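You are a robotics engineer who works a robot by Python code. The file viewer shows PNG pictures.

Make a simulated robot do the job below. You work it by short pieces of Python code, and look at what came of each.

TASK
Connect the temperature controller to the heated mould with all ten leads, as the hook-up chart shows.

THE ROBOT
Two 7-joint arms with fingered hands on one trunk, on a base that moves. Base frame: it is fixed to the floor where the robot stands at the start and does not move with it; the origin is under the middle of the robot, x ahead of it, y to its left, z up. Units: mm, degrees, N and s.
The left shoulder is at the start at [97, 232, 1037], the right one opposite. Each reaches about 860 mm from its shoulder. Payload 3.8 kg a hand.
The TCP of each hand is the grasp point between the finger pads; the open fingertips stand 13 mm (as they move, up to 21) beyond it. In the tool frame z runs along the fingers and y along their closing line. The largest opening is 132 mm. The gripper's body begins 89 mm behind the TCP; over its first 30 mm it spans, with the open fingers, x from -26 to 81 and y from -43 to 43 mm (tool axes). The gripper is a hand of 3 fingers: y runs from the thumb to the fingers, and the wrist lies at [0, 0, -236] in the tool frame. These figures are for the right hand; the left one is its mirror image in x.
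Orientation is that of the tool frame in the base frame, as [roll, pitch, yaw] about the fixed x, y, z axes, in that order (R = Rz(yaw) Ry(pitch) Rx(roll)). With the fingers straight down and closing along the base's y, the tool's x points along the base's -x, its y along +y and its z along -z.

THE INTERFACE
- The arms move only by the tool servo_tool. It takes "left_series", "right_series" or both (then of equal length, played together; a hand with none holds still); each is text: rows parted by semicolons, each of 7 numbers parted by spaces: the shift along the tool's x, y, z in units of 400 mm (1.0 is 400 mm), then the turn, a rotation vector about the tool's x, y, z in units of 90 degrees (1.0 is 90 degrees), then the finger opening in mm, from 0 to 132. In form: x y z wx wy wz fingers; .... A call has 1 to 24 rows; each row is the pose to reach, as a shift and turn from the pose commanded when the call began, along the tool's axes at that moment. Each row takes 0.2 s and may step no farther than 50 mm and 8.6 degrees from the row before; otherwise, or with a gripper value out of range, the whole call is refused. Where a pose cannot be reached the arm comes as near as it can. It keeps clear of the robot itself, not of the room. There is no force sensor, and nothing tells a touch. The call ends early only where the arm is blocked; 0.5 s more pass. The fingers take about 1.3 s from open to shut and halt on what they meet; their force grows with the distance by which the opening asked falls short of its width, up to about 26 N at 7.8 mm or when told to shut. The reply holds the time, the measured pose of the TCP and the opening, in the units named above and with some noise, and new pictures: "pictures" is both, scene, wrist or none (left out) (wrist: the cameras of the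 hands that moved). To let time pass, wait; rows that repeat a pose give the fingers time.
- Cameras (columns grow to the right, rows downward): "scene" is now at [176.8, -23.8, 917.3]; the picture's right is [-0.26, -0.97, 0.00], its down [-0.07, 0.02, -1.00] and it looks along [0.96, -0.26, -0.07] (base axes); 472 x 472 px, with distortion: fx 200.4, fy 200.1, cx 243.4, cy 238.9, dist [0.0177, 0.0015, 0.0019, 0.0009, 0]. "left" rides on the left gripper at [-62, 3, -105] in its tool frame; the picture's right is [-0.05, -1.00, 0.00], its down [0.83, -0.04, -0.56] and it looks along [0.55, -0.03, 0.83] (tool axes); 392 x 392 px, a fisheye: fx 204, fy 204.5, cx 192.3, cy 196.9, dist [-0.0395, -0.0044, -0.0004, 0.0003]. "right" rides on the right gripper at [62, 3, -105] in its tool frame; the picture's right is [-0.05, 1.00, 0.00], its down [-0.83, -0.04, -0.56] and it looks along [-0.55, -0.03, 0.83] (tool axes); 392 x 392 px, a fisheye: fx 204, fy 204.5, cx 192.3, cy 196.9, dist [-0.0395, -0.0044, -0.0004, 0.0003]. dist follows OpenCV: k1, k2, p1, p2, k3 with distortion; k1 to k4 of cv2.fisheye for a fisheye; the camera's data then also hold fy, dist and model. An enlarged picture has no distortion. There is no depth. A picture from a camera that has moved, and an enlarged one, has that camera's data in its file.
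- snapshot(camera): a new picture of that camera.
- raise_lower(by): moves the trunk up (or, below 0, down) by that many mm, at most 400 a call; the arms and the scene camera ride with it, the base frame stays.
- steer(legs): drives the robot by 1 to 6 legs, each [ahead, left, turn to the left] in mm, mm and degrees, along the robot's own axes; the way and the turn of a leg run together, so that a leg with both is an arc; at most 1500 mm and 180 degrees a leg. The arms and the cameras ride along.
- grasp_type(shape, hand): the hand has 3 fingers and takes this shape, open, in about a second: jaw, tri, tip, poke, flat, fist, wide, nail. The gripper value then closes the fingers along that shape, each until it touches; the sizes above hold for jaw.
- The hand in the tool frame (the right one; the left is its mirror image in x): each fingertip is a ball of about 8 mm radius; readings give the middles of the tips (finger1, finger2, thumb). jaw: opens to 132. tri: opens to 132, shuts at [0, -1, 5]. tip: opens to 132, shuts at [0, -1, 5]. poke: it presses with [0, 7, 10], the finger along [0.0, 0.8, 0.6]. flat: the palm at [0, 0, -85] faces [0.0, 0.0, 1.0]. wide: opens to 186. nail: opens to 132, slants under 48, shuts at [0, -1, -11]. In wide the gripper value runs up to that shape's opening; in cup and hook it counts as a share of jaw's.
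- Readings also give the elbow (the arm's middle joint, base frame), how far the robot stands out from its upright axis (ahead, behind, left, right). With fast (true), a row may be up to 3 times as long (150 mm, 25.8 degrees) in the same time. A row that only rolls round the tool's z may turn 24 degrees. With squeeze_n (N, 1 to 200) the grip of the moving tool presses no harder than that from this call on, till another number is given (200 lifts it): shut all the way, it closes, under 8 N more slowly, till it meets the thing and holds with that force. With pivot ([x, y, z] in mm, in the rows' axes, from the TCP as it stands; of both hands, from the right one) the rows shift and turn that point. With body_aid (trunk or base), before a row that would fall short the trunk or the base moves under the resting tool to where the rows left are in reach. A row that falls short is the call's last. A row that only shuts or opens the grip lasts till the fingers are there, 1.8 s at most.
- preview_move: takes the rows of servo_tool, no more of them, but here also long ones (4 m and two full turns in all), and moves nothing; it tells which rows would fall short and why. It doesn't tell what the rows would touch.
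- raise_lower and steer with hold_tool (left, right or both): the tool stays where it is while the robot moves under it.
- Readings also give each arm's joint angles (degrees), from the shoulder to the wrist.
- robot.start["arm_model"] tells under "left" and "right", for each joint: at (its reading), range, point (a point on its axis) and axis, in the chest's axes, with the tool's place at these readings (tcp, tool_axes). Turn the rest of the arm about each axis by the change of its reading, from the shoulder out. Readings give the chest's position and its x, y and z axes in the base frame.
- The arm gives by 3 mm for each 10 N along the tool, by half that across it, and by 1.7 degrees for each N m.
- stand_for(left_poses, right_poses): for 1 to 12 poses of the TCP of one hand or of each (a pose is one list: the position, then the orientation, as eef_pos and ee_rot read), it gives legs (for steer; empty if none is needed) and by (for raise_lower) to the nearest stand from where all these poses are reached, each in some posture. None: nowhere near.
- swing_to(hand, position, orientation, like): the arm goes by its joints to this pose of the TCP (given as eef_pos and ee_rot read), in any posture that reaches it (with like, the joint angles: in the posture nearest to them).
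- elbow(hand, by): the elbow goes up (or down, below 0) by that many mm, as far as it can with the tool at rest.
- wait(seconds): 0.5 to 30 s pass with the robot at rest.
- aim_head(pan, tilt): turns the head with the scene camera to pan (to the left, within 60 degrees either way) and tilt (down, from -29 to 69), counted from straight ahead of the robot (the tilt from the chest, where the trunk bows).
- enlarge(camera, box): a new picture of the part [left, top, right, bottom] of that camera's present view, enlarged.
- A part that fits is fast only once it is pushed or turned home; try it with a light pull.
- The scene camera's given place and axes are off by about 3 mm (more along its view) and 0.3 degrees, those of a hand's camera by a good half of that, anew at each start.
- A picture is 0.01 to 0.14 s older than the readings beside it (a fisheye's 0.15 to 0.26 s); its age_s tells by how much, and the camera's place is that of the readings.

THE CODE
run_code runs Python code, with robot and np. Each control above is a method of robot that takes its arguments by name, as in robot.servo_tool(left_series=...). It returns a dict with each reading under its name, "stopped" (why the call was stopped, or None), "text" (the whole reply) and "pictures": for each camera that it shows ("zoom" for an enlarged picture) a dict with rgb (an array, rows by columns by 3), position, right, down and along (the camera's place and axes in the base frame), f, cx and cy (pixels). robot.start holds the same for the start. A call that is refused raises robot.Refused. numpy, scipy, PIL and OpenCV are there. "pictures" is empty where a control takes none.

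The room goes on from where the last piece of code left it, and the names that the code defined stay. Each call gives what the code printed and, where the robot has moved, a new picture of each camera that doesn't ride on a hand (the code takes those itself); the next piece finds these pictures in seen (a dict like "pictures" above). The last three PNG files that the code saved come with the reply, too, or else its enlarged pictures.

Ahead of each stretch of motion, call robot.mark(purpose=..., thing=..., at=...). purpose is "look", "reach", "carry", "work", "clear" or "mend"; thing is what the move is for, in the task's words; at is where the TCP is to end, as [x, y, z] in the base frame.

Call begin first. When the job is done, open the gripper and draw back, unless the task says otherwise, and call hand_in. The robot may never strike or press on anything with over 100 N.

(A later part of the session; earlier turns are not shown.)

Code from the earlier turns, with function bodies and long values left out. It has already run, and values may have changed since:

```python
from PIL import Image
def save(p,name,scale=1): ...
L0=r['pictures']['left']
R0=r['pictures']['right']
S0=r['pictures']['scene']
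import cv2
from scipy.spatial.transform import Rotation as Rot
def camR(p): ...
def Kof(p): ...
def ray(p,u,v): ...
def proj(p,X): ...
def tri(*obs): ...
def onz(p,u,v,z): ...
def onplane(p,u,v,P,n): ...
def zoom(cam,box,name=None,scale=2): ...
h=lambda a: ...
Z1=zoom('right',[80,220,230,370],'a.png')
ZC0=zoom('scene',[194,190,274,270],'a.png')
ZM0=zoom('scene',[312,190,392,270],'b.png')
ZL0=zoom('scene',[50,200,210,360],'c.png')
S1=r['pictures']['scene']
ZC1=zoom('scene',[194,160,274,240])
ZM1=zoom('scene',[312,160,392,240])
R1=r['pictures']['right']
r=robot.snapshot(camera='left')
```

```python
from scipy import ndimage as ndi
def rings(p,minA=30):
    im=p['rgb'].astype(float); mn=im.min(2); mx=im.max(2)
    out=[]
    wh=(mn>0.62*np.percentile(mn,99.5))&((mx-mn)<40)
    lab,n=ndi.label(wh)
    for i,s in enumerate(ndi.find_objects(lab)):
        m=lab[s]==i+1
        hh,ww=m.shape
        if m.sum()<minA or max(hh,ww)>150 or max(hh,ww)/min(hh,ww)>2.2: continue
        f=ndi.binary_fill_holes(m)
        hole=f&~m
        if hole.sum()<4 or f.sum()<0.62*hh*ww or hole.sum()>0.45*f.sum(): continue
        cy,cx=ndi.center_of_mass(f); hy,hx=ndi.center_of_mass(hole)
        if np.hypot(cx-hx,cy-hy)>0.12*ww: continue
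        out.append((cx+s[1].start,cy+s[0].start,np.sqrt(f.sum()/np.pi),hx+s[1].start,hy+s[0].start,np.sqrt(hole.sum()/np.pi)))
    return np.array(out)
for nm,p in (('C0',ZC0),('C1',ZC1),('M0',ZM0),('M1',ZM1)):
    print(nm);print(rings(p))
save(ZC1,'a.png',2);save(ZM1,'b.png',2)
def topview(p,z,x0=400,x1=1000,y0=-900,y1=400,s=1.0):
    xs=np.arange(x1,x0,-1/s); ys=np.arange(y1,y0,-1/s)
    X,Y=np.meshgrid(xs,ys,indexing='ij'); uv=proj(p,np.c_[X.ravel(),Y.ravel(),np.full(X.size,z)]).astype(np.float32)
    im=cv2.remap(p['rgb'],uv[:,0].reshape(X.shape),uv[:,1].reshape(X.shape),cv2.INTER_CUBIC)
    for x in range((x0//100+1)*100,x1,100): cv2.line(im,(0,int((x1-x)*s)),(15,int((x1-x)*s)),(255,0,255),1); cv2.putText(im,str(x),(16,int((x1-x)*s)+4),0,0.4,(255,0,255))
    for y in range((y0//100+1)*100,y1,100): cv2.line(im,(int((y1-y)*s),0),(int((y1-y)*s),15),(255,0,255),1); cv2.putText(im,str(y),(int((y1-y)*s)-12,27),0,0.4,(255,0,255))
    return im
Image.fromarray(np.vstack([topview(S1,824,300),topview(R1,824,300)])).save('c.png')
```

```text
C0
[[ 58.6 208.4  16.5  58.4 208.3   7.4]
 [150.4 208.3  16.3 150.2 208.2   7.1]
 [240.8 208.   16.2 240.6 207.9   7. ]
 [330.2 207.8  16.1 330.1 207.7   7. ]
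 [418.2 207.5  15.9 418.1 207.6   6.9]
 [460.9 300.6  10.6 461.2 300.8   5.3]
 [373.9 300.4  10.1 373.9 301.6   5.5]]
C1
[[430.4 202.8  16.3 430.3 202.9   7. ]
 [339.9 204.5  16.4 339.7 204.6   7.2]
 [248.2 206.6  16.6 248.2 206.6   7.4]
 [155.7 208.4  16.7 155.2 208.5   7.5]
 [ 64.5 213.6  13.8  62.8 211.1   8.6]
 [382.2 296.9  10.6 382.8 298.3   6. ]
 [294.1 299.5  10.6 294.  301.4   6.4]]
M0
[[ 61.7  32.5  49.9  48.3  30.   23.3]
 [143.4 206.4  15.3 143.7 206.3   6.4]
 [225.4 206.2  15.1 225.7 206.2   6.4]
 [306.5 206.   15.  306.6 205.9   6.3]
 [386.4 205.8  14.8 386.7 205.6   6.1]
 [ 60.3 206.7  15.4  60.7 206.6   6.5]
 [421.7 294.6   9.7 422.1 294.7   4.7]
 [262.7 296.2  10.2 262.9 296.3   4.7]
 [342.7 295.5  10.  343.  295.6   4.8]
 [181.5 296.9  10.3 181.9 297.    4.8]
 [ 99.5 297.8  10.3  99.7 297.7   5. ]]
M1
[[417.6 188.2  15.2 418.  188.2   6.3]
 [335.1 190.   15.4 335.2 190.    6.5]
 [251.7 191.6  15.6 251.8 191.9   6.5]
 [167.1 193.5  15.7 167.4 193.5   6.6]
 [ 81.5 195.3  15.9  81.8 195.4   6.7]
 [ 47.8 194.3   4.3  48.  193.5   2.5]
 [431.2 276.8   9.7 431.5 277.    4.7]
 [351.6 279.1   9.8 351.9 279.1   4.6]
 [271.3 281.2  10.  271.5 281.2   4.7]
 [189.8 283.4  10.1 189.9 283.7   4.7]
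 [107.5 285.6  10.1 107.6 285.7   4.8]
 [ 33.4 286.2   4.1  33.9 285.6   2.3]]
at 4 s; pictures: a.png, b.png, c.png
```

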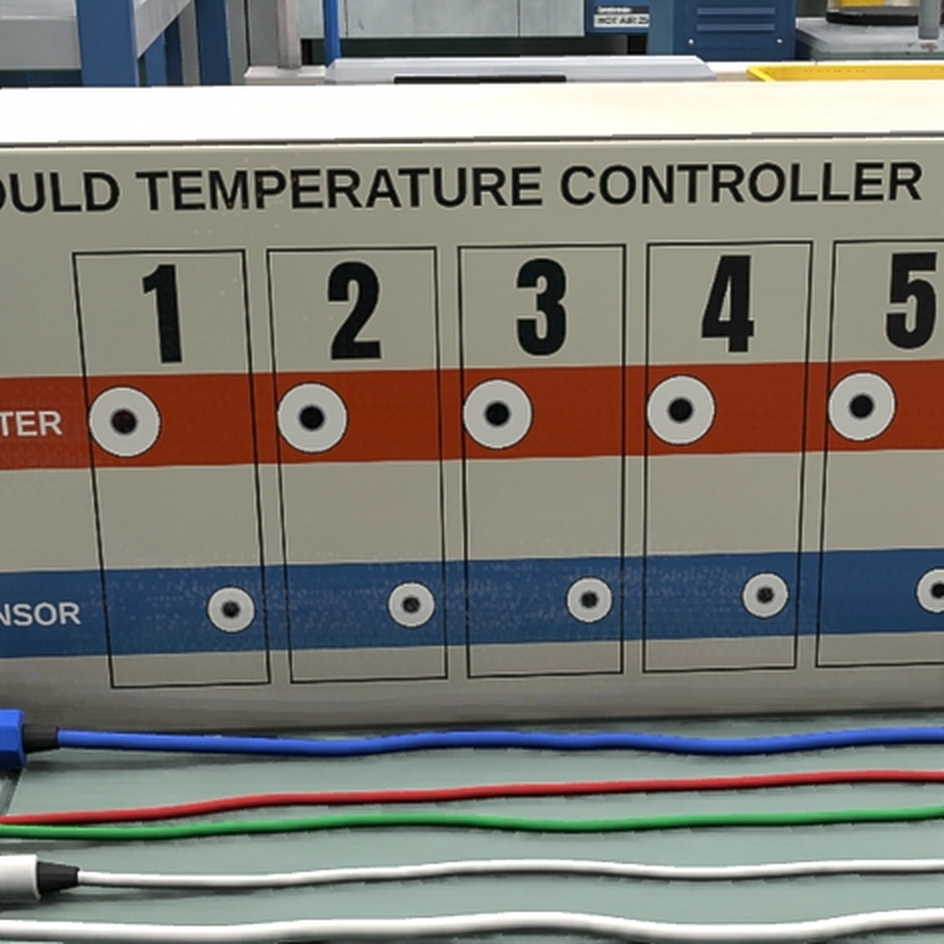

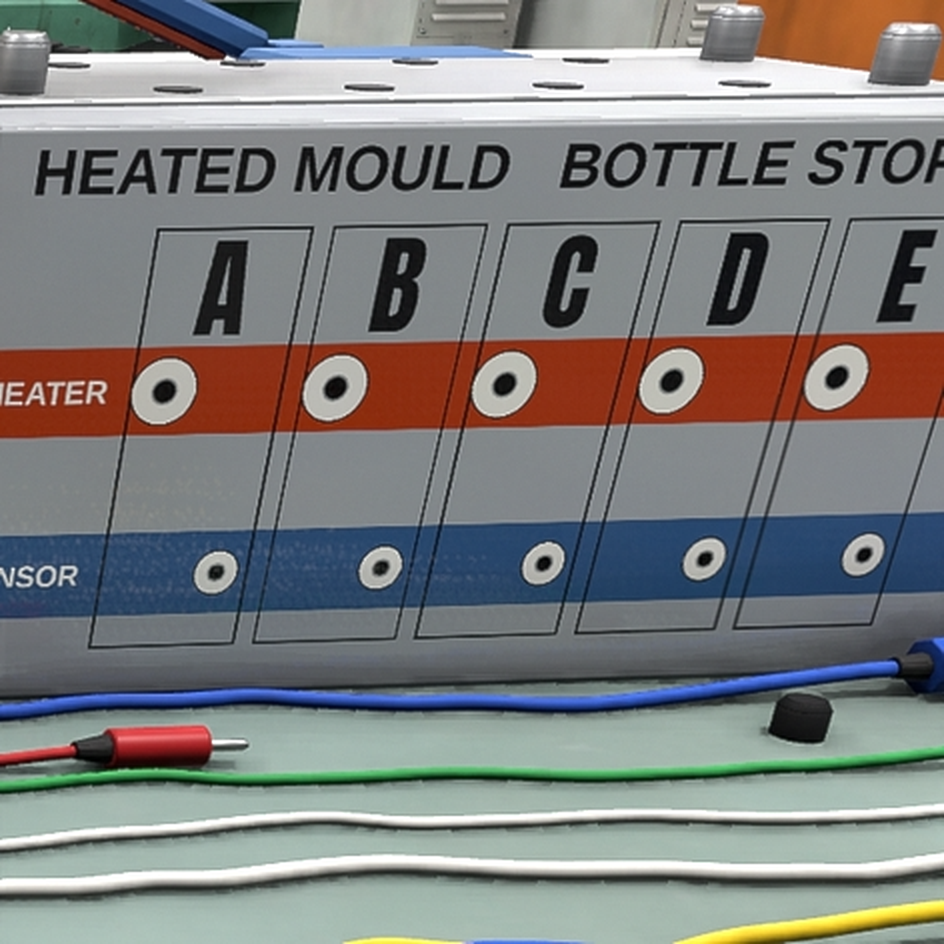

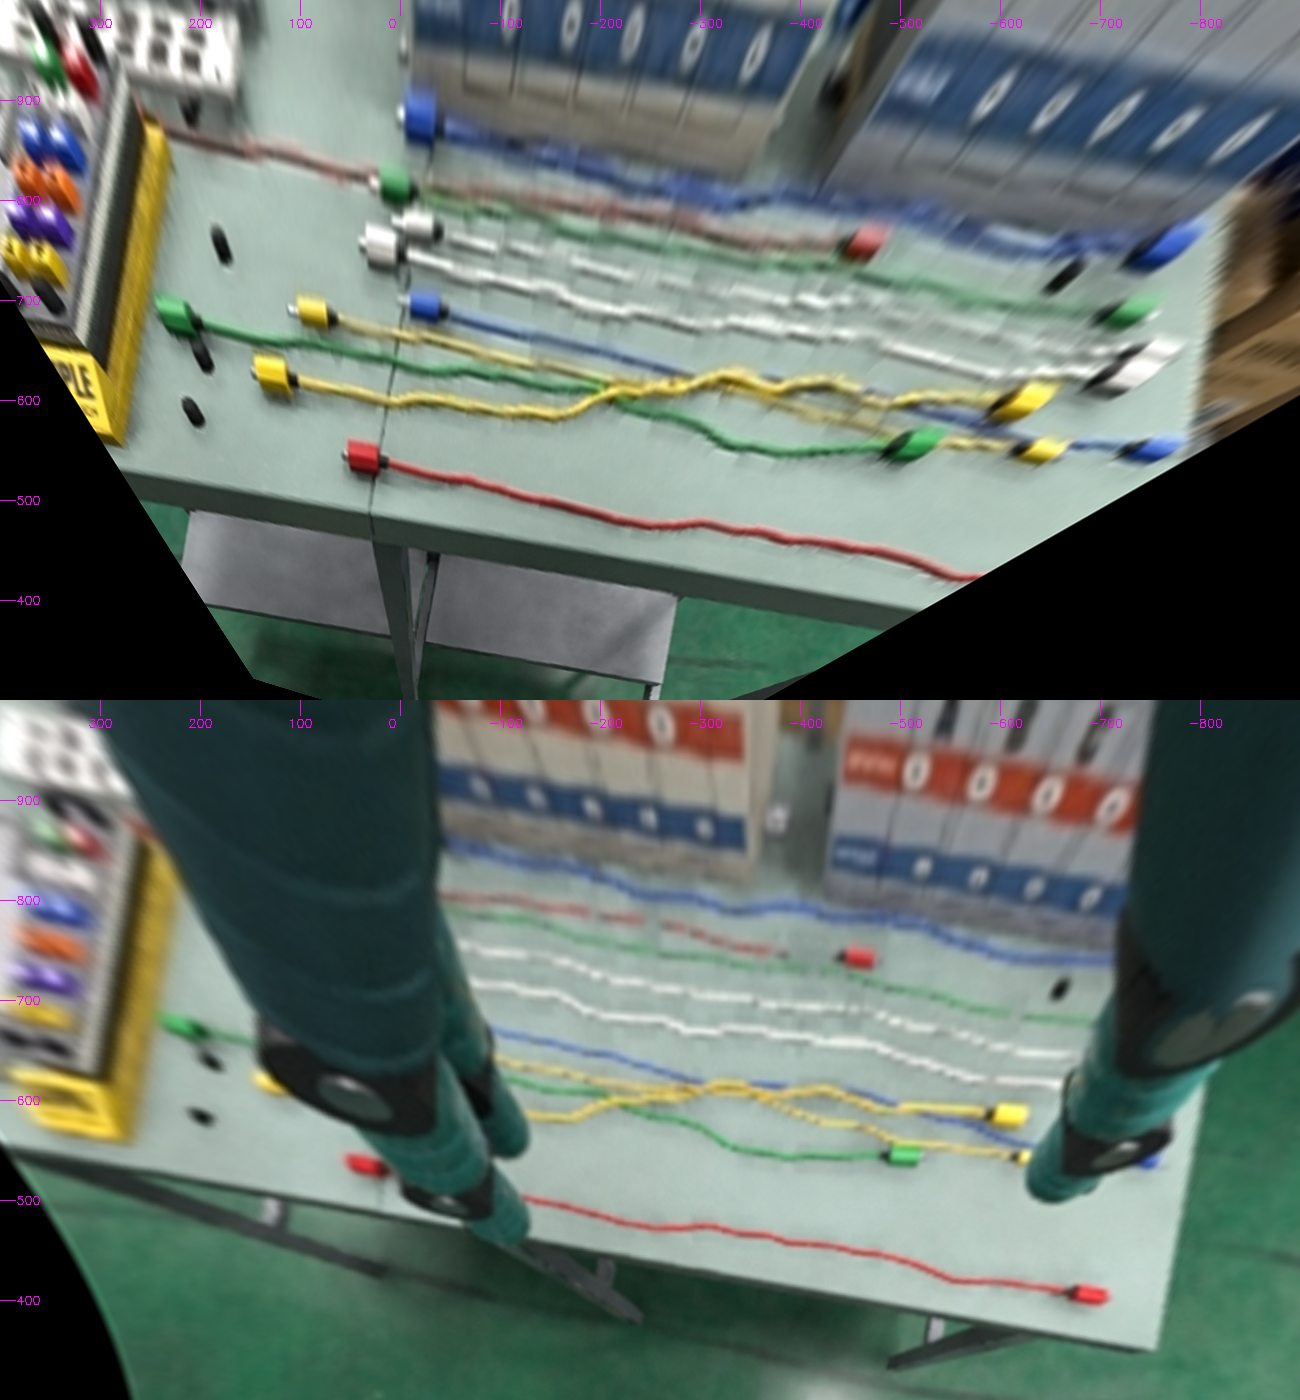

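```python
def refine_ring(p,u,v,rad,show=False):
    # edge fit of the white ring's outer boundary
    im=p['rgb'].astype(float).min(2)
    pts=[]
    for a in np.linspace(0,2*np.pi,48,endpoint=False):
        rr=np.arange(0.6*rad,1.45*rad,0.2)
        pr=ndi.map_coordinates(im,[v+rr*np.sin(a),u+rr*np.cos(a)],order=1)
        g=np.gradient(ndi.gaussian_filter1d(pr,2)); k=np.argmin(g)
        pts.append([u+rr[k]*np.cos(a),v+rr[k]*np.sin(a)])
    pts=np.array(pts,np.float32)
    for it in range(3):
        (cx,cy),(a,b),an=cv2.fitEllipse(pts)
        c,s=np.cos(np.radians(an)),np.sin(np.radians(an)); d=pts-[cx,cy]
        e=np.abs(np.hypot((d[:,0]*c+d[:,1]*s)/(a/2),(-d[:,0]*s+d[:,1]*c)/(b/2))-1)
        keep=e<=max(np.percentile(e,85),0.02); pts=pts[keep]
    return cx,cy,a/2,b/2
g={'C0':(ZC0,[(58.6,208.4),(150.4,208.3),(240.8,208),(330.2,207.8),(418.2,207.5)],[(106,304),(197,303),(286,302.5),(374,301.6),(461,300.8)]),
'C1':(ZC1,[(62,211),(155.7,208.4),(248.2,206.6),(340,204.5),(430.4,202.8)],[(115,304.5),(205.5,302),(294.5,300),(382.5,297.5),None]),
'M0':(ZM0,[(60.3,206.7),(143.4,206.4),(225.4,206.2),(306.5,206),(386.4,205.8)],[(99.5,297.8),(181.5,296.9),(262.7,296.2),(342.7,295.5),(421.7,294.6)]),
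'M1':(ZM1,[(81.5,195.3),(167.1,193.5),(251.7,191.6),(335.1,190),(417.6,188.2)],[(107.5,285.6),(189.8,283.4),(271.3,281.2),(351.6,279.1),(431.2,276.8)])}
det={}
for k,(p,H,S) in g.items():
    det[k]=[[refine_ring(p,*q,16) for q in H],[refine_ring(p,*q,10.5) if q else None for q in S]]
SK={}
for b,names in (('C','12345'),('M','ABCDE')):
    for row,rn in ((0,'H'),(1,'S')):
        for i,nm in enumerate(names):
            a=det[b+'0'][row][i]; c=det[b+'1'][row][i]
            if c is None: continue
            X,e=tri((g[b+'0'][0],a[0],a[1]),(g[b+'1'][0],c[0],c[1])); SK[rn+nm]=X
            dep=(X-ZC0['position'])@camR(ZC0)[:,2]
            print(rn+nm,X,e,'ring d',round(2*a[3]*dep/g[b+'0'][0]['f'],1), proj(Z1,X)*2)
```

```text
H1 [868.4 -71.8 915.9] [0.0, 0.0] ring d 19.7 [987.3 383.7]
H2 [ 859.1 -123.4  916.1] [0.0, 0.0] ring d 19.5 [925.7 380.7]
H3 [ 849.7 -174.9  916.2] [0.1, 0.1] ring d 19.4 [863.  377.6]
H4 [ 840.3 -226.4  916.3] [0.1, 0.1] ring d 19.3 [799.4 374.4]
H5 [ 830.9 -277.8  916.4] [0.1, 0.1] ring d 19.3 [734.7 371.2]
S1 [864.  -97.7 860.6] [0.1, 0.1] ring d 13.4 [922.7 306.2]
S2 [ 854.5 -149.3  860.7] [0.1, 0.1] ring d 13.3 [866.2 302.8]
S3 [ 845.2 -200.8  860.8] [0.1, 0.1] ring d 13.3 [808.7 299.4]
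S4 [ 835.6 -252.1  861.1] [0.1, 0.1] ring d 13.3 [750.6 295.9]
HA [ 794.4 -477.1  916.9] [0.2, 0.2] ring d 19.4 [473.1 358.1]
HB [ 784.8 -528.1  917. ] [0.2, 0.2] ring d 19.4 [403.  354.5]
HC [ 775.4 -579.3  917.2] [0.2, 0.2] ring d 19.3 [331.6 351. ]
HD [ 766.3 -630.6  917.3] [0.2, 0.2] ring d 19.4 [258.8 347.4]
HE [ 756.9 -681.6  917.4] [0.2, 0.2] ring d 19.4 [185.  343.7]
SA [ 789.8 -502.8  861.7] [0.2, 0.2] ring d 13.3 [453.1 278.2]
SB [ 780.6 -554.2  861.8] [0.2, 0.2] ring d 13.3 [389.3 274.5]
SC [ 771.1 -605.2  862. ] [0.3, 0.3] ring d 13.4 [324.7 270.6]
SD [ 761.8 -656.3  862.1] [0.3, 0.3] ring d 13.2 [259.  266.7]
SE [ 752.5 -707.4  862.2] [0.3, 0.3] ring d 13.3 [192.4 262.7]
at 4 s; pictures: none, as the robot has not moved
```

```python
A=np.array(list(SK.values()))
u=np.linalg.svd(A[:,:2]-A[:,:2].mean(0))[2]; nrm=u[1]*np.sign(u[1][0]); YAW=np.degrees(np.arctan2(nrm[1],nrm[0])); print(YAW)
def mkT(yaw): return Rot.from_euler('z',yaw,degrees=True).as_matrix()
RT=mkT(YAW)
toT=lambda X: np.array(X)@RT
frT=lambda X: np.array(X)@RT.T
for k,v in SK.items(): print(k,toT(v))
Za=zoom('scene',[110,245,190,325],'a.png')
Zb=zoom('scene',[135,205,215,285],'b.png')
Zc=zoom('scene',[370,195,450,275],'c.png')
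print(Za['f'])
```

```text
-10.371803667386077
H1 [867.2  85.7 915.9]
H2 [867.2  33.3 916.1]
H3 [867.3 -19.  916.2]
H4 [867.3 -71.4 916.3]
H5 [ 867.3 -123.6  916.4]
S1 [867.5  59.4 860.6]
S2 [867.4   7.  860.7]
S3 [867.6 -45.3 860.8]
S4 [867.3 -97.6 861.1]
HA [ 867.3 -326.3  916.9]
HB [ 867.1 -378.2  917. ]
HC [ 867.1 -430.2  917.2]
HD [ 867.3 -482.4  917.3]
HE [ 867.2 -534.2  917.4]
SA [ 867.4 -352.4  861.7]
SB [ 867.6 -404.6  861.8]
SC [ 867.4 -456.5  862. ]
SD [ 867.5 -508.5  862.1]
SE [ 867.5 -560.4  862.2]
1186.0
at 4 s; pictures: a.png, b.png, c.png
```

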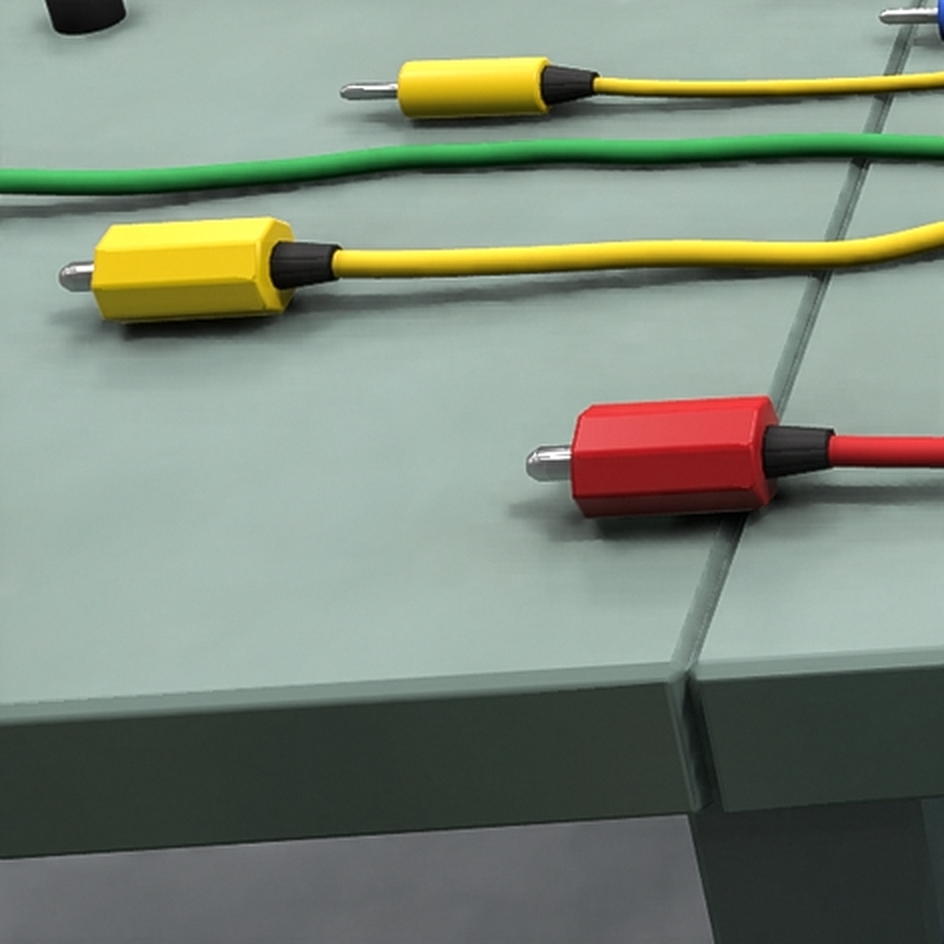

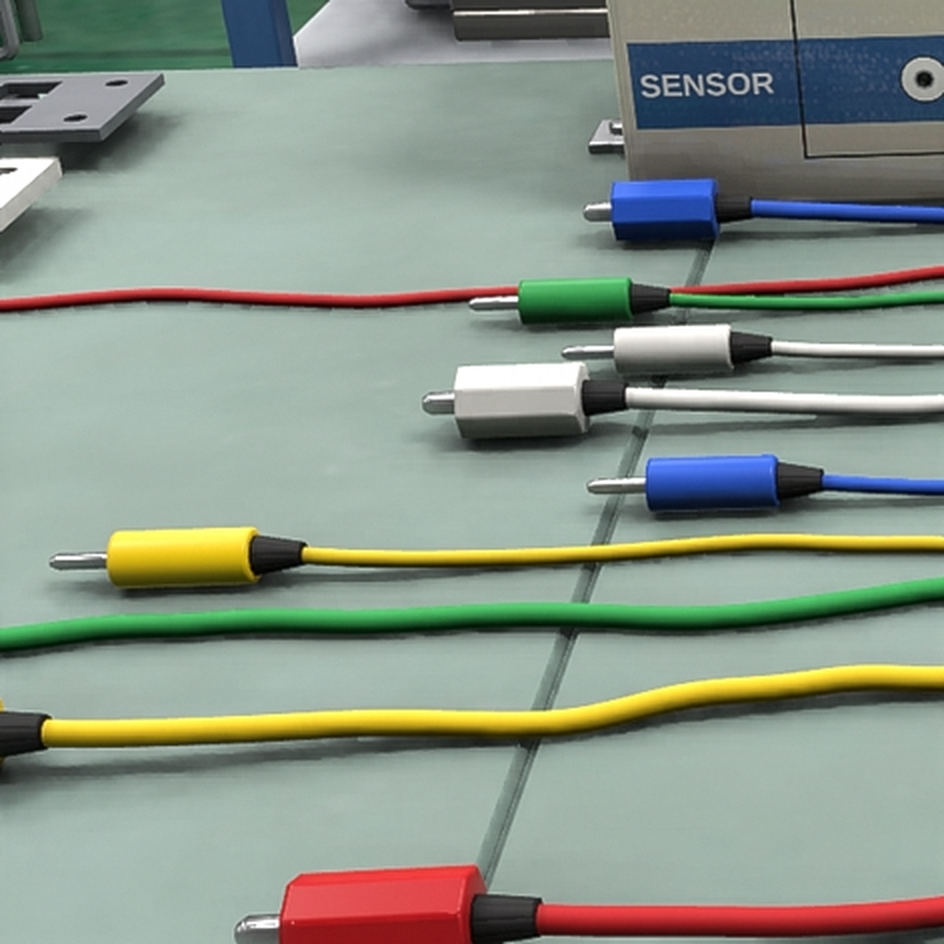

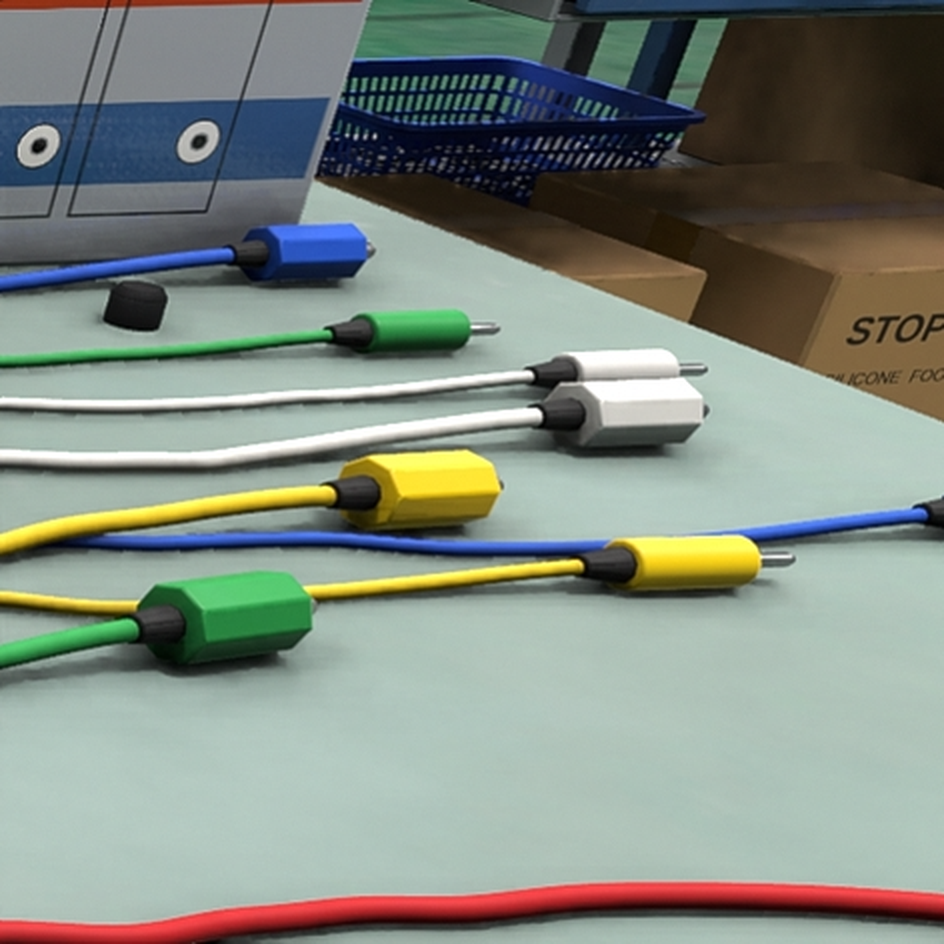

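```python
def t2(p,a,q,b): 
    X,e=tri((p,h(a[0]),h(a[1])),(q,h(b[0]),h(b[1]))); return toT(X),e
print('ys tip',t2(Zb,(50,562),ZL0,(458,385)))
print('ys boot end',t2(Zb,(305,553),ZL0,(595,384)))
print('rb tip',t2(Za,(526,464),ZL0,(520,466)))
print('rb boot end',t2(Za,(832,449),ZL0,(696,463)))
print('yb tip',t2(Za,(59,277),ZL0,(280,423)))
print('yb boot end',t2(Za,(337,263),ZL0,(434,420)))
def pz(p,u,v,z): return toT(onz(p,h(u),h(v),z))
print('small');
for q in [(50,562),(108,560),(254,555),(305,553)]: print(pz(Zb,*q,825))
X=frT(pz(Zb,180,558,825)); print('dia',29*((X-Zb['position'])@camR(Zb)[:,2])/1186, np.linalg.norm(X-Zb['position']))
print('big')
for q in [(526,464),(580,461),(767,452),(832,449)]: print(pz(Za,*q,829))
X=frT(pz(Za,670,457,829)); dp=((X-Za['position'])@camR(Za)[:,2]); print('dia',114/2*dp/1186,'pin',35/2*dp/1186,'cable',30/2*dp/1186)
print('blue L',t2(Zb,(584,211),ZL0,(771,305)),t2(Zb,(751,208),ZL0,(858,307)))
print('table seam',t2(Za,(684,668),ZL0,(591,540)))
print('panel foot',toT(onplane(Zb,h(800),h(197),frT([867.3,0,0]),RT[:,0])), 'left edge',toT(onplane(Zb,h(622),h(120),frT([867.3,0,0]),RT[:,0])))
print('panel top',toT(onplane(ZC1,h(470),h(140),frT([867.3,0,0]),RT[:,0])),'mould right edge',toT(onplane(Zc,h(320),h(170),frT([867.3,0,0]),RT[:,0])))
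```

```text
ys tip (array([653.4, 232.6, 826. ]), [0.0, 0.0])
ys boot end (array([653.9, 181.1, 825.4]), [0.4, 0.4])
rb tip (array([518.7, 153.2, 828.7]), [0.1, 0.1])
rb boot end (array([519. , 105.4, 828.4]), [0.1, 0.1])
yb tip (array([582.1, 254.9, 828.1]), [0.1, 0.1])
yb boot end (array([582.6, 206.8, 828. ]), [0.4, 0.4])
small
[655.2 233.5 825. ]
[655.1 221.6 825. ]
[654.8 191.6 825. ]
[654.8 181.1 825. ]
dia 12.22354707565869 552.060223815595
big
[518.3 153.  829. ]
[518.3 144.6 829. ]
[518.2 115.3 829. ]
[518.2 105.  829. ]
dia 18.29127358600293 pin 5.615741890439496 cable 4.813493048948139
blue L (array([844.5, 155.9, 831.1]), [0.2, 0.2]) (array([849.3, 109.6, 828.8]), [0.4, 0.4])
table seam (array([479.2, 120.1, 819.8]), [0.1, 0.1])
panel foot [867.3  98.1 825.3] left edge [867.3 147.  850.4]
panel top [867.3 -12.8 990.3] mould right edge [ 867.3 -603.3  852.1]
at 4 s; pictures: none, as the robot has not moved
```

```python
robot.mark(purpose='reach',thing='plugs of the first lead',at=[361,-364,1137])
r=robot.grasp_type(shape='tip',hand='right'); print(r['text'])
r=robot.snapshot(camera='right'); save(r['pictures']['right'],'a.png',2)
```

```text
t: 4.6
left_eef_pos: [366.6, -62.1, 1136.8]
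left_ee_rot: [179.8, 0.0, -180.0]
left_width: 132.1
left_shape: jaw
left_fingertips: [[-11.3, 74.1, 4.7], [11.8, 73.6, 5.3], [-0.5, -74.7, 4.7]]
left_joint angles: [114.4, 28.1, -62.6, 89.8, -72.4, 102.6, 0.0]
left_elbow: [339.2, 223.6, 1302.3]
right_eef_pos: [361.0, -364.6, 1137.5]
right_ee_rot: [179.9, 0.0, -179.9]
right_width: 132.1
right_shape: tip
right_fingertips: [[11.2, 73.6, 5.0], [-11.7, 73.7, 4.9], [0.1, -74.8, 3.9]]
right_joint angles: [-5.3, 132.6, 23.3, 105.4, 131.1, -83.1, -64.4]
right_elbow: [82.9, -474.0, 1389.2]
trunk travel left (down, up): [-475.0, 7.0]
robot x, y, heading: [-0.3, -1.3, 0.4]
stands out: [454.0, 280.0, 309.0, 552.0]
chest position: [-10.3, 0.5, 1177.8]
chest axes: [[0.9876, 0.0, -0.1572], [0.0, 1.0, 0.0], [0.1572, 0.0, 0.9876]]
head pan, tilt: [-15.1, 25.0]
at 5 s; pictures: scene, a.png
```

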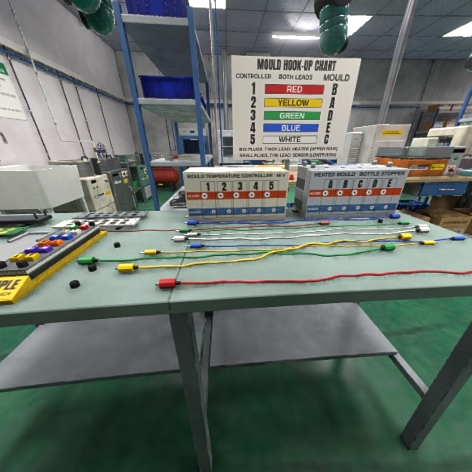

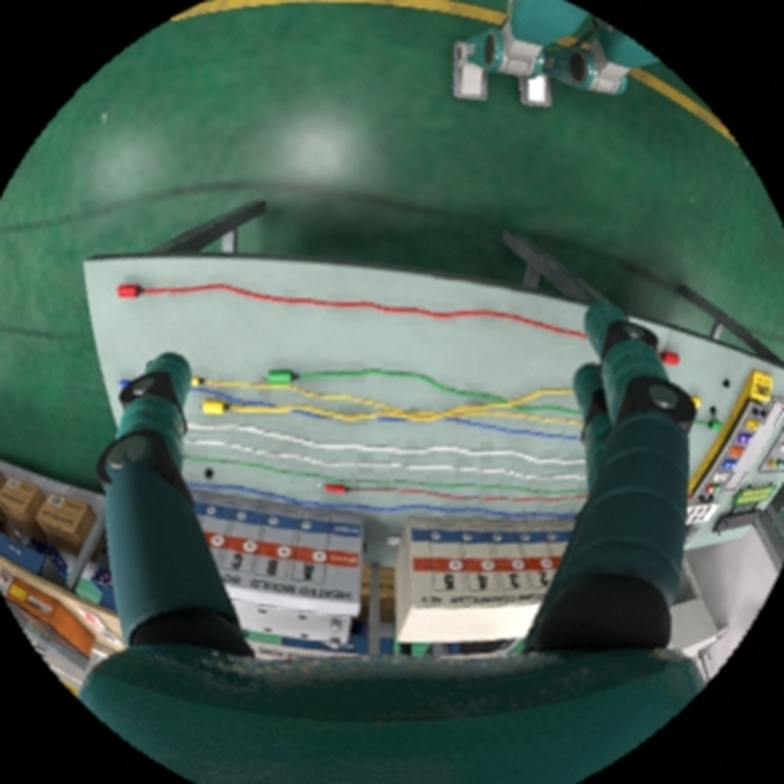

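```python
r=robot.servo_tool(right_series='0 0 0 0 0 0 26',pictures='wrist'); print(r['text'])
save(r['pictures']['right'],'a.png',2)
zoom('right',[120,120,270,270],'b.png');
```

```text
t: 7.0
left_eef_pos: [366.6, -62.0, 1137.0]
left_ee_rot: [179.8, 0.1, -180.0]
left_width: 132.1
left_shape: jaw
left_fingertips: [[-11.3, 74.1, 4.7], [11.8, 73.6, 5.3], [-0.5, -74.7, 4.7]]
left_joint angles: [114.4, 28.1, -62.6, 89.8, -72.4, 102.6, 0.0]
left_elbow: [342.0, 225.1, 1301.0]
right_eef_pos: [361.0, -364.6, 1137.7]
right_ee_rot: [179.9, 0.0, -179.9]
right_width: 26.3
right_shape: tip
right_fingertips: [[12.1, 21.3, 4.9], [-12.6, 20.1, 5.1], [0.3, -22.8, 3.9]]
right_joint angles: [-5.2, 132.6, 23.3, 105.4, 131.1, -83.1, -64.4]
right_elbow: [82.9, -474.0, 1389.2]
right joints allow a turn about the tool's z of: [240.0, -110.0]
trunk travel left (down, up): [-475.0, 7.0]
robot x, y, heading: [-0.3, -1.3, 0.4]
stands out: [454.0, 280.0, 309.0, 552.0]
chest position: [-10.3, 0.5, 1177.8]
chest axes: [[0.9876, 0.0, -0.1572], [0.0, 1.0, 0.0], [0.1572, 0.0, 0.9876]]
head pan, tilt: [-15.1, 25.0]
at 7 s; pictures: scene, a.png, b.png
```

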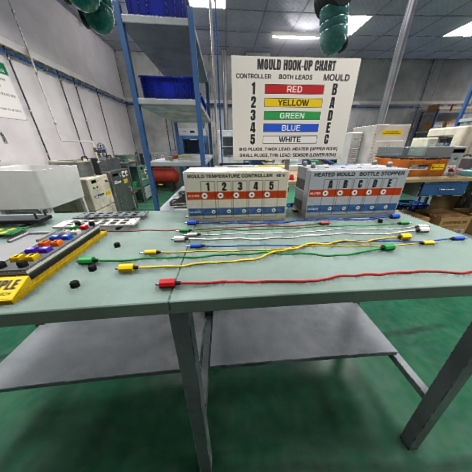

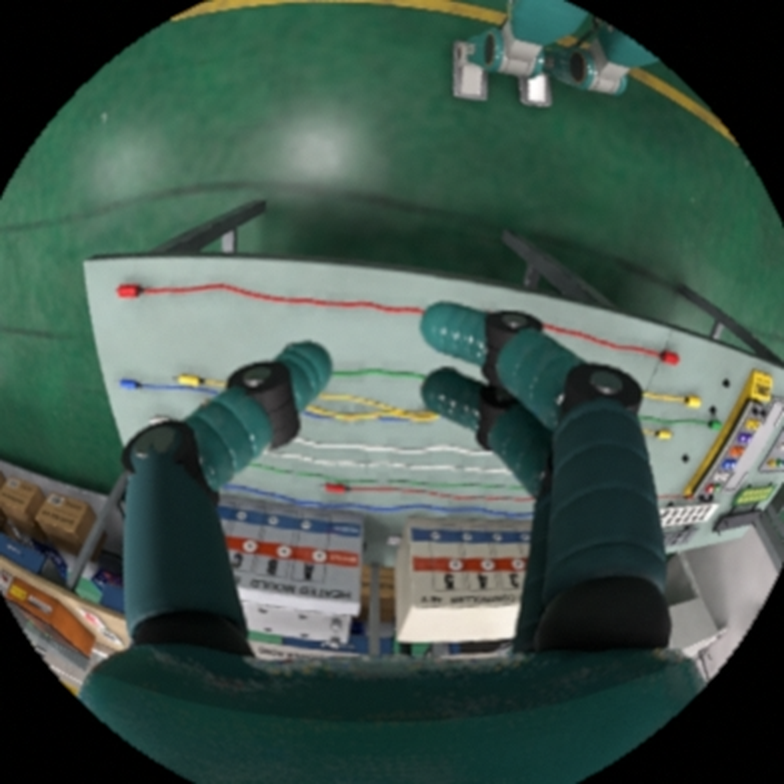

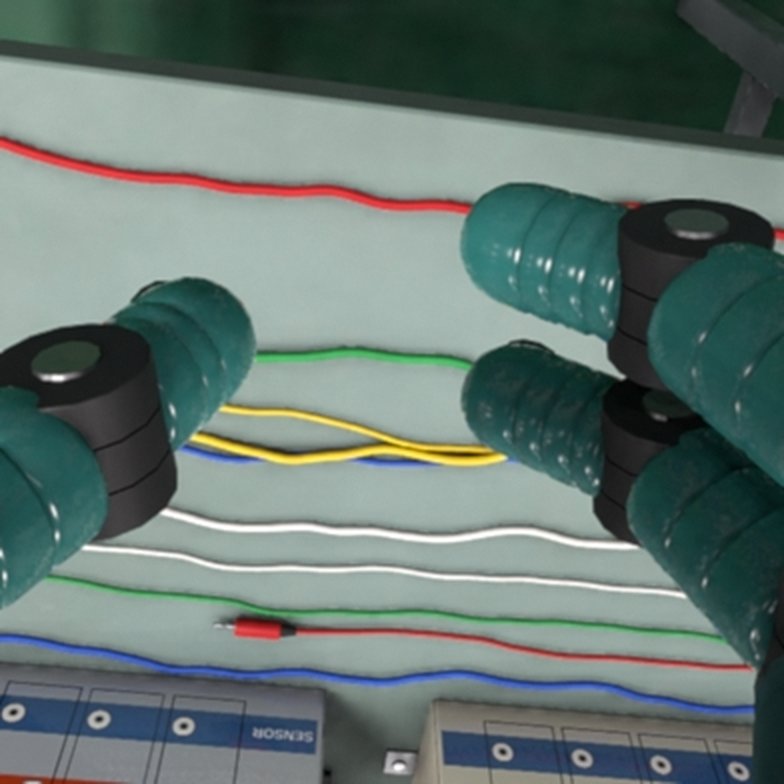

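```python
ST=r  # last readings
def pose(st,hand):
    return np.array(st[hand+'_eef_pos'],float),Rot.from_euler('xyz',st[hand+'_ee_rot'],degrees=True).as_matrix()
pc=r['pictures']['right']; P,R=pose(r,'right')
for nm,(u,v),x in (('f DIP',(513,322),21.5),('f PIP',(603,383),23),('t IP',(258,377),10),('t MCP',(155,440),11.5)):
    X=onplane(pc,h(u),h(v),P+R[:,0]*x,R[:,0]); print(nm,(X-P)@R)
# legs
print('foot front',tri((R0,h(485),h(93)),(L0,h(393),h(272))))
print('knee',tri((R0,h(620),h(80)),(L0,h(283),h(335))))
AM=robot.start['arm_model']
def fk(hand,q,full=False):
    m=AM[hand]; Rm=np.eye(3); t=np.zeros(3); pts=[];axs=[]
    for i in range(7):
        a=np.array(m['axis'][i]);a=a/np.linalg.norm(a); p=np.array(m['point'][i])
        pts.append(Rm@p+t); axs.append(Rm@a)
        Ri=Rot.from_rotvec(a*np.radians(q[i]-m['at'][i])).as_matrix()
        t=Rm@(p-Ri@p)+t; Rm=Rm@Ri
    P=Rm@np.array(m['tcp'])+t; Rt=Rm@np.array(m['tool_axes']).T
    return (P,Rt,np.array(pts),np.array(axs)) if full else (P,Rt)
def chest(st): return np.array(st['chest position']),np.array(st['chest axes']).T
cp,cR=chest(r)
for hd in('left','right'):
    P,Rt=fk(hd,r[hd+'_joint angles']); print(cp+cR@P,r[hd+'_eef_pos'],Rot.from_matrix(cR@Rt).as_euler('xyz',degrees=True))
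def Rtool(hand,heading,tilt=7,roll=0):
    # heading: direction of the pin in base frame (deg). camera is behind the plug; wrist leans back by tilt
    f=np.array([np.cos(np.radians(heading)),np.sin(np.radians(heading)),0]); dn=np.array([0,0,-1.])
    t=np.radians(tilt); z=dn*np.cos(t)+f*np.sin(t); fr=f*np.cos(t)-dn*np.sin(t)
    x=-fr if hand=='right' else fr
    M=np.c_[x,np.cross(z,x),z]
    return Rot.from_rotvec(f*np.radians(roll)).as_matrix()@M
def p6(P,R): return [float(v) for v in P]+[float(v) for v in Rot.from_matrix(R).as_euler('xyz',degrees=True)]
LP=[p6(frT([846,86,921]),Rtool('left',YAW)),p6(frT([846,-150,866]),Rtool('left',YAW)),p6(frT([846,-124,921]),Rtool('left',YAW)),p6(frT([800,150,832]),Rtool('left',YAW+90)),p6(frT([624,335,832]),Rtool('left',YAW+90)),p6(frT([519,125,832]),Rtool('left',YAW+90))]
RP=[p6(frT([846,-326,921]),Rtool('right',YAW)),p6(frT([846,-560,866]),Rtool('right',YAW)),p6(frT([846,-534,921]),Rtool('right',YAW)),p6(frT([803,-590,832]),Rtool('right',YAW-90)),p6(frT([813,-310,832]),Rtool('right',YAW-90)),p6(frT([519,-600,832]),Rtool('right',YAW-90))]
print(robot.stand_for(left_poses=LP,right_poses=RP))
```

```text
f DIP [ 21.5  34.1 -10.2]
f PIP [ 23.   44.6 -42.8]
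t IP [ 10.  -34.3 -12.9]
t MCP [ 11.5 -53.4 -41.3]
foot front (array([114.4, -98.6,  24. ]), [0.1, 0.1])
knee (array([ 68., 132., 325.]), [9.9, 9.9])
[ 367.6  -62.1 1137. ] [366.6, -62.0, 1137.0] [179.7   0.1 180. ]
[ 361.3 -363.8 1137.4] [361.0, -364.6, 1137.7] [ 180.     0.1 -180. ]
{'stopped': None, 'text': 'legs: [[225.0, -225.0, 0.0]]\nby: -300.0', 'legs': [[225.0, -225.0, 0.0]], 'by': -300.0, 'pictures': {}}
at 7 s; pictures: scene
```

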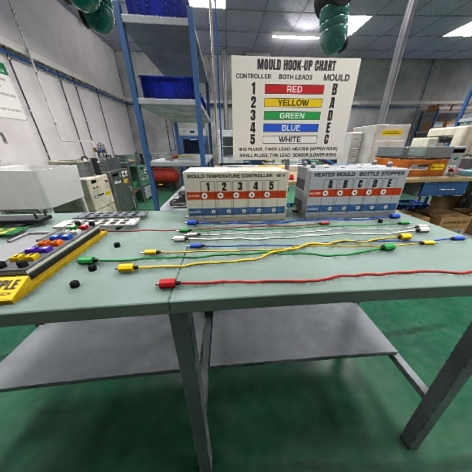

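```python
from scipy.optimize import least_squares
def ik(hand,P,R,cp,cR,q0,w=0.02):
    Pc=cR.T@(P-cp); Rc=cR.T@R; rg=np.array(AM[hand]['range']); mid=rg.mean(1); half=(rg[:,1]-rg[:,0])/2
    def f(q):
        p,r_=fk(hand,q)
        return np.r_[p-Pc,300*Rot.from_matrix(r_@Rc.T).as_rotvec(),w*(q-q0),1.5*((q-mid)/half)**4]
    s=least_squares(f,np.clip(q0,rg[:,0]+1,rg[:,1]-1),bounds=(rg[:,0],rg[:,1]),max_nfev=60)
    return s.x,np.linalg.norm(s.fun[:6])
def chest_at(x0,y0,c=(-10.3,1177.8),pitch=9.05):
    cRl=Rot.from_euler('y',pitch,degrees=True).as_matrix()
    return frT([x0+c[0],y0,c[1]]),RT@cRl
np.set_printoptions(precision=0,suppress=True)
for x0 in (250,300):
    cp_,cR_=chest_at(x0,-225)
    print('x0',x0)
    for hd,PP,q0 in (('left',LP,np.array([60,70,0,80,-100,80,100.])),('right',RP,np.array([60,70,0,80,100,-80,-60.]))):
        for p in PP:
            q,e=ik(hd,np.array(p[:3]),Rot.from_euler('xyz',p[3:],degrees=True).as_matrix(),cp_,cR_,q0)
            el=cp_+cR_@fk(hd,q,True)[2][3]
            print(hd,toT(p[:3]),q,round(e,1),toT(el))
np.set_printoptions(precision=1,suppress=True)
```

```text
x0 250
left [846.  86. 921.] [  69.   51.  -43.   70. -111.   93.  116.] 0.0 [ 541.  194. 1117.]
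left [ 846. -150.  866.] [  77.   23.  -51.   60. -122.   90.  135.] 0.0 [ 588.   41. 1086.]
left [ 846. -124.  921.] [  80.   30.  -51.   66. -116.   95.  135.] 0.0 [ 593.   69. 1116.]
left [800. 150. 832.] [  52.   27.    7.   65. -164.  110.  172.] 29.3 [516. 123. 990.]
left [624. 335. 832.] [  18.   49.   17.   92. -141.  111.  172.] 0.0 [344. 259. 974.]
left [519. 125. 832.] [-41. 147.  -6. 125. -32.   9. 172.] 89.0 [ 432.  215. 1358.]
right [ 846. -326.  921.] [ 82.  31. -55.  66.  68. -92. -43.] 0.0 [ 594. -523. 1128.]
right [ 846. -560.  866.] [ 65.  51. -45.  66.  68. -86. -67.] 0.0 [ 532. -649. 1097.]
right [ 846. -534.  921.] [ 71.  53. -47.  70.  72. -91. -63.] 0.0 [ 542. -646. 1126.]
right [ 803. -590.  832.] [ 60.  51. -43.  69.  62. -93.  23.] 0.0 [ 519. -654. 1075.]
right [ 813. -310.  832.] [ 76.  20. -53.  56.  58. -96.  45.] 0.0 [ 585. -475. 1074.]
right [ 519. -600.  832.] [ 10.  79. -19. 134.  65. -90.  50.] 0.0 [ 309. -781. 1105.]
x0 300
left [846.  86. 921.] [  63.   59.  -42.   86. -108.   94.  125.] 0.0 [ 559.  232. 1114.]
left [ 846. -150.  866.] [  72.   29.  -52.   78. -121.   94.  145.] 0.0 [ 626.   78. 1070.]
left [ 846. -124.  921.] [  76.   35.  -52.   82. -113.   97.  146.] 0.0 [ 631.  105. 1107.]
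left [800. 150. 832.] [  42.   26.   10.   80. -164.  115.  172.] 34.9 [526. 131. 952.]
left [624. 335. 832.] [   9.   47.   23.  102. -140.  113.  172.] 0.0 [347. 260. 963.]
left [519. 125. 832.] [-38. 147. -14. 133. -35.   1. 172.] 87.3 [ 474.  216. 1365.]
right [ 846. -326.  921.] [ 79.  37. -57.  82.  71. -94. -33.] 0.0 [ 634. -560. 1124.]
right [ 846. -560.  866.] [ 59.  58. -44.  83.  70. -87. -59.] 0.0 [ 547. -687. 1094.]
right [ 846. -534.  921.] [ 65.  60. -46.  86.  74. -92. -55.] 0.0 [ 560. -684. 1124.]
right [ 803. -590.  832.] [ 53.  58. -42.  85.  64. -94.  31.] 0.0 [ 533. -691. 1073.]
right [ 813. -310.  832.] [ 72.  27. -57.  75.  62. -99.  56.] 0.0 [ 627. -515. 1065.]
right [ 519. -600.  832.] [ -5.  77.  -8. 142.  61. -92.  50.] 0.0 [ 310. -782. 1098.]
at 7 s; pictures: none, as the robot has not moved
```

```python
Zd=zoom('scene',[70,195,150,275],'a.png')
Ze=zoom('right',[315,205,385,275],'b.png')
print('chart',t2(S0,(465,250),S1,(462,111)),t2(S0,(664,402),S1,(692,318)))
for q in [(50,562),(305,553)]: pass
np.set_printoptions(precision=0,suppress=True)
for x0 in (280,):
    cp_,cR_=chest_at(x0,-225)
    for p in LP+[p6(frT([820,420,832]),Rtool('left',YAW+90))]:
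        q,e=ik('left',np.array(p[:3]),Rot.from_euler('xyz',p[3:],degrees=True).as_matrix(),cp_,cR_,np.array([60,70,-40,80,70,-80,-20.]))
        print(toT(p[:3]),q,round(e,1),toT(cp_+cR_@fk('left',q,True)[2][3]))
np.set_printoptions(precision=1,suppress=True)
```

```text
chart (array([1022.4,  -15.9, 1322.1]), [0.0, 0.0]) (array([ 980. , -430.1, 1018.4]), [7.9, 7.9])
[846.  86. 921.] [ 72.  60. -54.  80.  78. -87. -57.] 0.0 [ 553.  225. 1145.]
[ 846. -150.  866.] [ 79.  31. -63.  71.  69. -86. -36.] 0.0 [ 620.   75. 1109.]
[ 846. -124.  921.] [ 83.  37. -63.  76.  74. -89. -36.] 0.0 [ 620.  101. 1143.]
[800. 150. 832.] [ 60.  60. -53.  79.  70. -88.  29.] 0.0 [ 527.  239. 1101.]
[624. 335. 832.] [ 32.  98. -50.  99.  87. -63.  16.] 0.0 [ 362.  333. 1209.]
[519. 125. 832.] [ 23.  89. -39. 142.  64. -81.  63.] 0.0 [ 362.  334. 1157.]
[820. 420. 832.] [ 71.  54. -57.  11.  79. -74. -29.] 17.5 [ 566.  203. 1124.]
at 7 s; pictures: a.png, b.png
```

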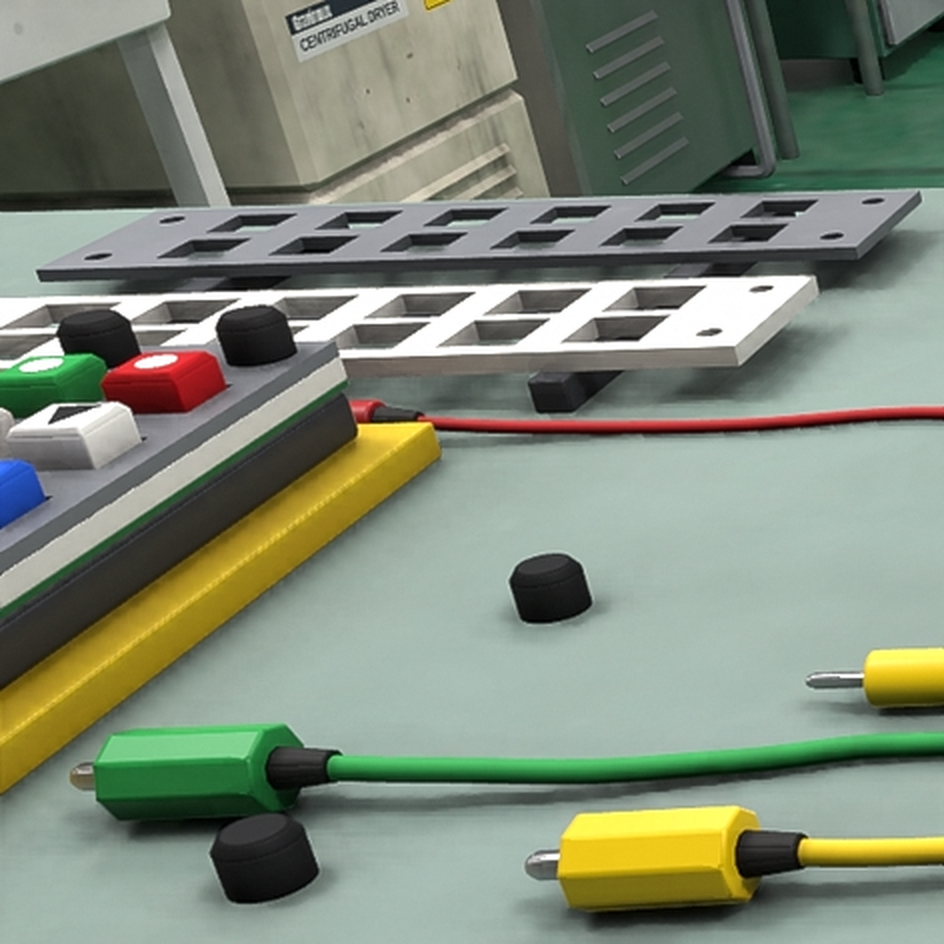

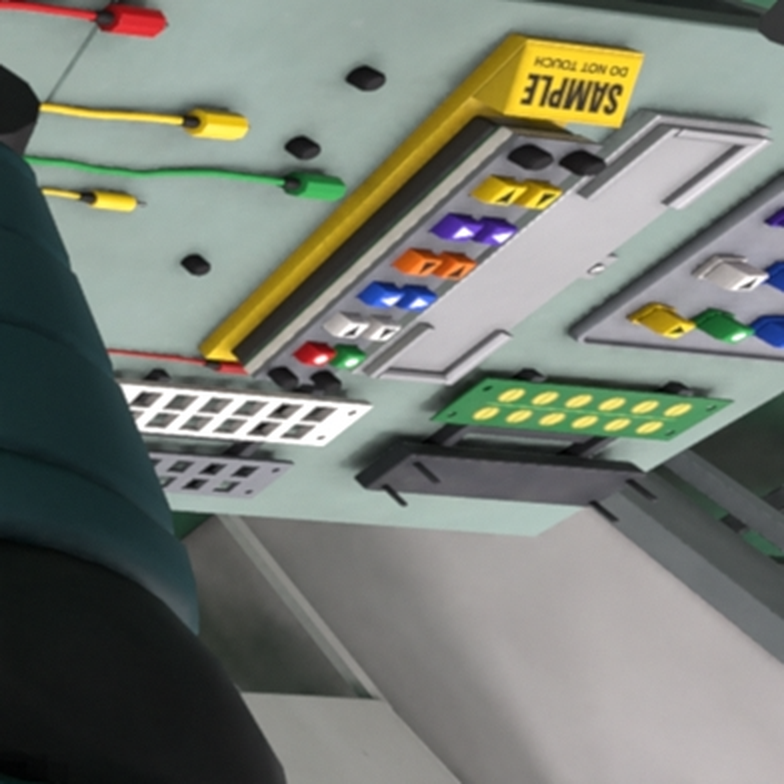

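```python
X0,Y0=280,-225
def robot_frame_now(PT,RTool):
    # pose wanted after the drive (table frame position, base-frame rotation) -> the same pose relative to the robot as it stands now
    x,y,hd=ST['robot x, y, heading']; Rn=mkT(hd)
    return Rn@(np.array(PT,float)-[X0,Y0,0])+[x,y,0], Rn@RT.T@RTool
PL,RL=robot_frame_now([770,260,985],Rtool('left',YAW+90,5))
PR,RR=robot_frame_now([770,-316,985],Rtool('right',YAW-90,5))
cp,cR=chest(ST)
ql,e=ik('left',PL,RL,cp,cR,np.array([60,70,-50,70,75,-80,15.])); print(ql,e,PL)
q0=np.array(ST['left_joint angles'])
for s in np.linspace(0,1,11):
    P,R_,pts,_=fk('left',q0+(ql-q0)*s,True); print(round(s,1),cp+cR@P,cp+cR@pts[5],cp+cR@pts[3])
qr,e=ik('right',PR,RR,cp,cR,np.array(ST['right_joint angles'])); print(qr,e,PR)
```

```text
[ 71.2  82.1 -56.4  80.9  89.1 -93.3  16. ] 0.005437572501733069 [486.3 487.1 985. ]
0.0 [ 367.6  -62.1 1137. ] [ 367.3  -63.2 1373.4] [ 339.2  225.6 1301. ]
0.1 [ 344.3 -109.8 1156.9] [ 409.3  -18.7 1365.1] [ 342.9  261.9 1285.5]
0.2 [ 358.5 -144.8 1219.4] [ 445.8   29.9 1352.6] [ 341.8  297.8 1269.7]
0.3 [ 424.1 -145.1 1295.6] [ 476.    81.7 1336.8] [ 336.   332.9 1254.4]
0.4 [ 529.7  -96.1 1349.9] [ 499.3  136.2 1318.6] [ 325.6  366.7 1240.3]
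0.5 [ 643.8    2.  1355. ] [ 515.2  192.3 1299.1] [ 310.9  398.8 1227.9]
0.6 [ 727.8  132.6 1303.6] [ 523.6  249.2 1279.5] [ 292.4  428.7 1217.8]
0.7 [ 752.3  268.1 1210.5] [ 524.5  305.9 1260.8] [ 270.7  455.9 1210.5]
0.8 [ 708.9  380.9 1105.7] [ 518.2  361.7 1244.1] [ 246.2  480.3 1206.4]
0.9 [ 611.   454.1 1022.5] [ 505.3  415.5 1230.3] [ 219.8  501.3 1205.7]
1.0 [486.3 487.1 985. ] [ 486.5  466.5 1220.4] [ 192.2  518.8 1208.6]
[-66.  147.   81.4 108.7 104.8 -65.4  59.9] 126.27293812204309 [490.3 -88.9 985. ]
at 7 s; pictures: none, as the robot has not moved
```

```python
qr,e=ik('right',PR,RR,cp,cR,np.array([76,35,-60,75,65,-95,50.])); print(qr,e,PR)
q0=np.array(ST['right_joint angles'])
for s in np.linspace(0,1,6):
    P,R_,pts,_=fk('right',q0+(qr-q0)*s,True); print(round(s,1),cp+cR@P,cp+cR@pts[5],cp+cR@pts[3])
robot.mark(purpose='reach',thing='left plug of the thin red lead',at=[float(v) for v in PL])
try:
    a=p6(PL,RL); r=robot.swing_to(hand='left',position=a[:3],orientation=a[3:],like=[float(v) for v in ql]); ST=r; print(r['text'])
except robot.Refused as ex: print('refused',ex)
```

```text
[ 94.5  41.5 -70.4  87.9  90.4 -96.8  65.6] 0.005667303602769922 [490.3 -88.9 985. ]
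0.0 [ 361.3 -363.8 1137.4] [ 361.  -364.  1373.8] [  82.9 -472.7 1389.8]
0.2 [ 368.8 -433.4 1113.3] [ 345.  -471.8 1345.3] [  54.3 -533.1 1311. ]
0.4 [ 400.3 -419.9 1047.4] [ 381.  -495.7 1270.4] [  92.  -554.2 1220.4]
0.6 [ 447.4 -327.9  993. ] [ 454.4 -416.1 1212.1] [ 180.4 -524.4 1161.1]
0.8 [ 479.2 -200.7  974.1] [ 506.3 -255.2 1202.4] [ 279.  -444.4 1158.2]
1.0 [490.4 -88.9 985. ] [ 490.2  -68.4 1220.4] [ 342.8 -328.2 1207.8]
t: 13.6
left_eef_pos: [486.2, 486.4, 983.8]
left_ee_rot: [-179.8, -5.1, 90.6]
left_width: 132.1
left_shape: jaw
left_fingertips: [[-11.3, 74.1, 4.7], [11.8, 73.6, 5.3], [-0.5, -74.7, 4.7]]
left_joint angles: [70.7, 81.6, -55.8, 80.4, 88.6, -93.6, 15.9]
left_elbow: [190.0, 517.7, 1207.2]
right_eef_pos: [361.1, -364.7, 1137.7]
right_ee_rot: [179.9, 0.0, -179.9]
right_width: 26.2
right_shape: tip
right_fingertips: [[12.1, 21.3, 4.9], [-12.6, 20.1, 5.1], [0.4, -22.0, 3.2]]
right_joint angles: [-5.6, 132.7, 23.3, 105.4, 131.2, -82.9, -64.5]
right_elbow: [79.1, -473.8, 1388.3]
trunk travel left (down, up): [-475.0, 7.0]
robot x, y, heading: [-0.3, -1.3, 0.4]
stands out: [570.0, 280.0, 581.0, 552.0]
chest position: [-10.7, 0.5, 1178.2]
chest axes: [[0.988, 0.0, -0.1547], [0.0, 1.0, 0.0], [0.1547, 0.0, 0.988]]
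head pan, tilt: [-15.1, 25.0]
at 14 s; pictures: scene
```

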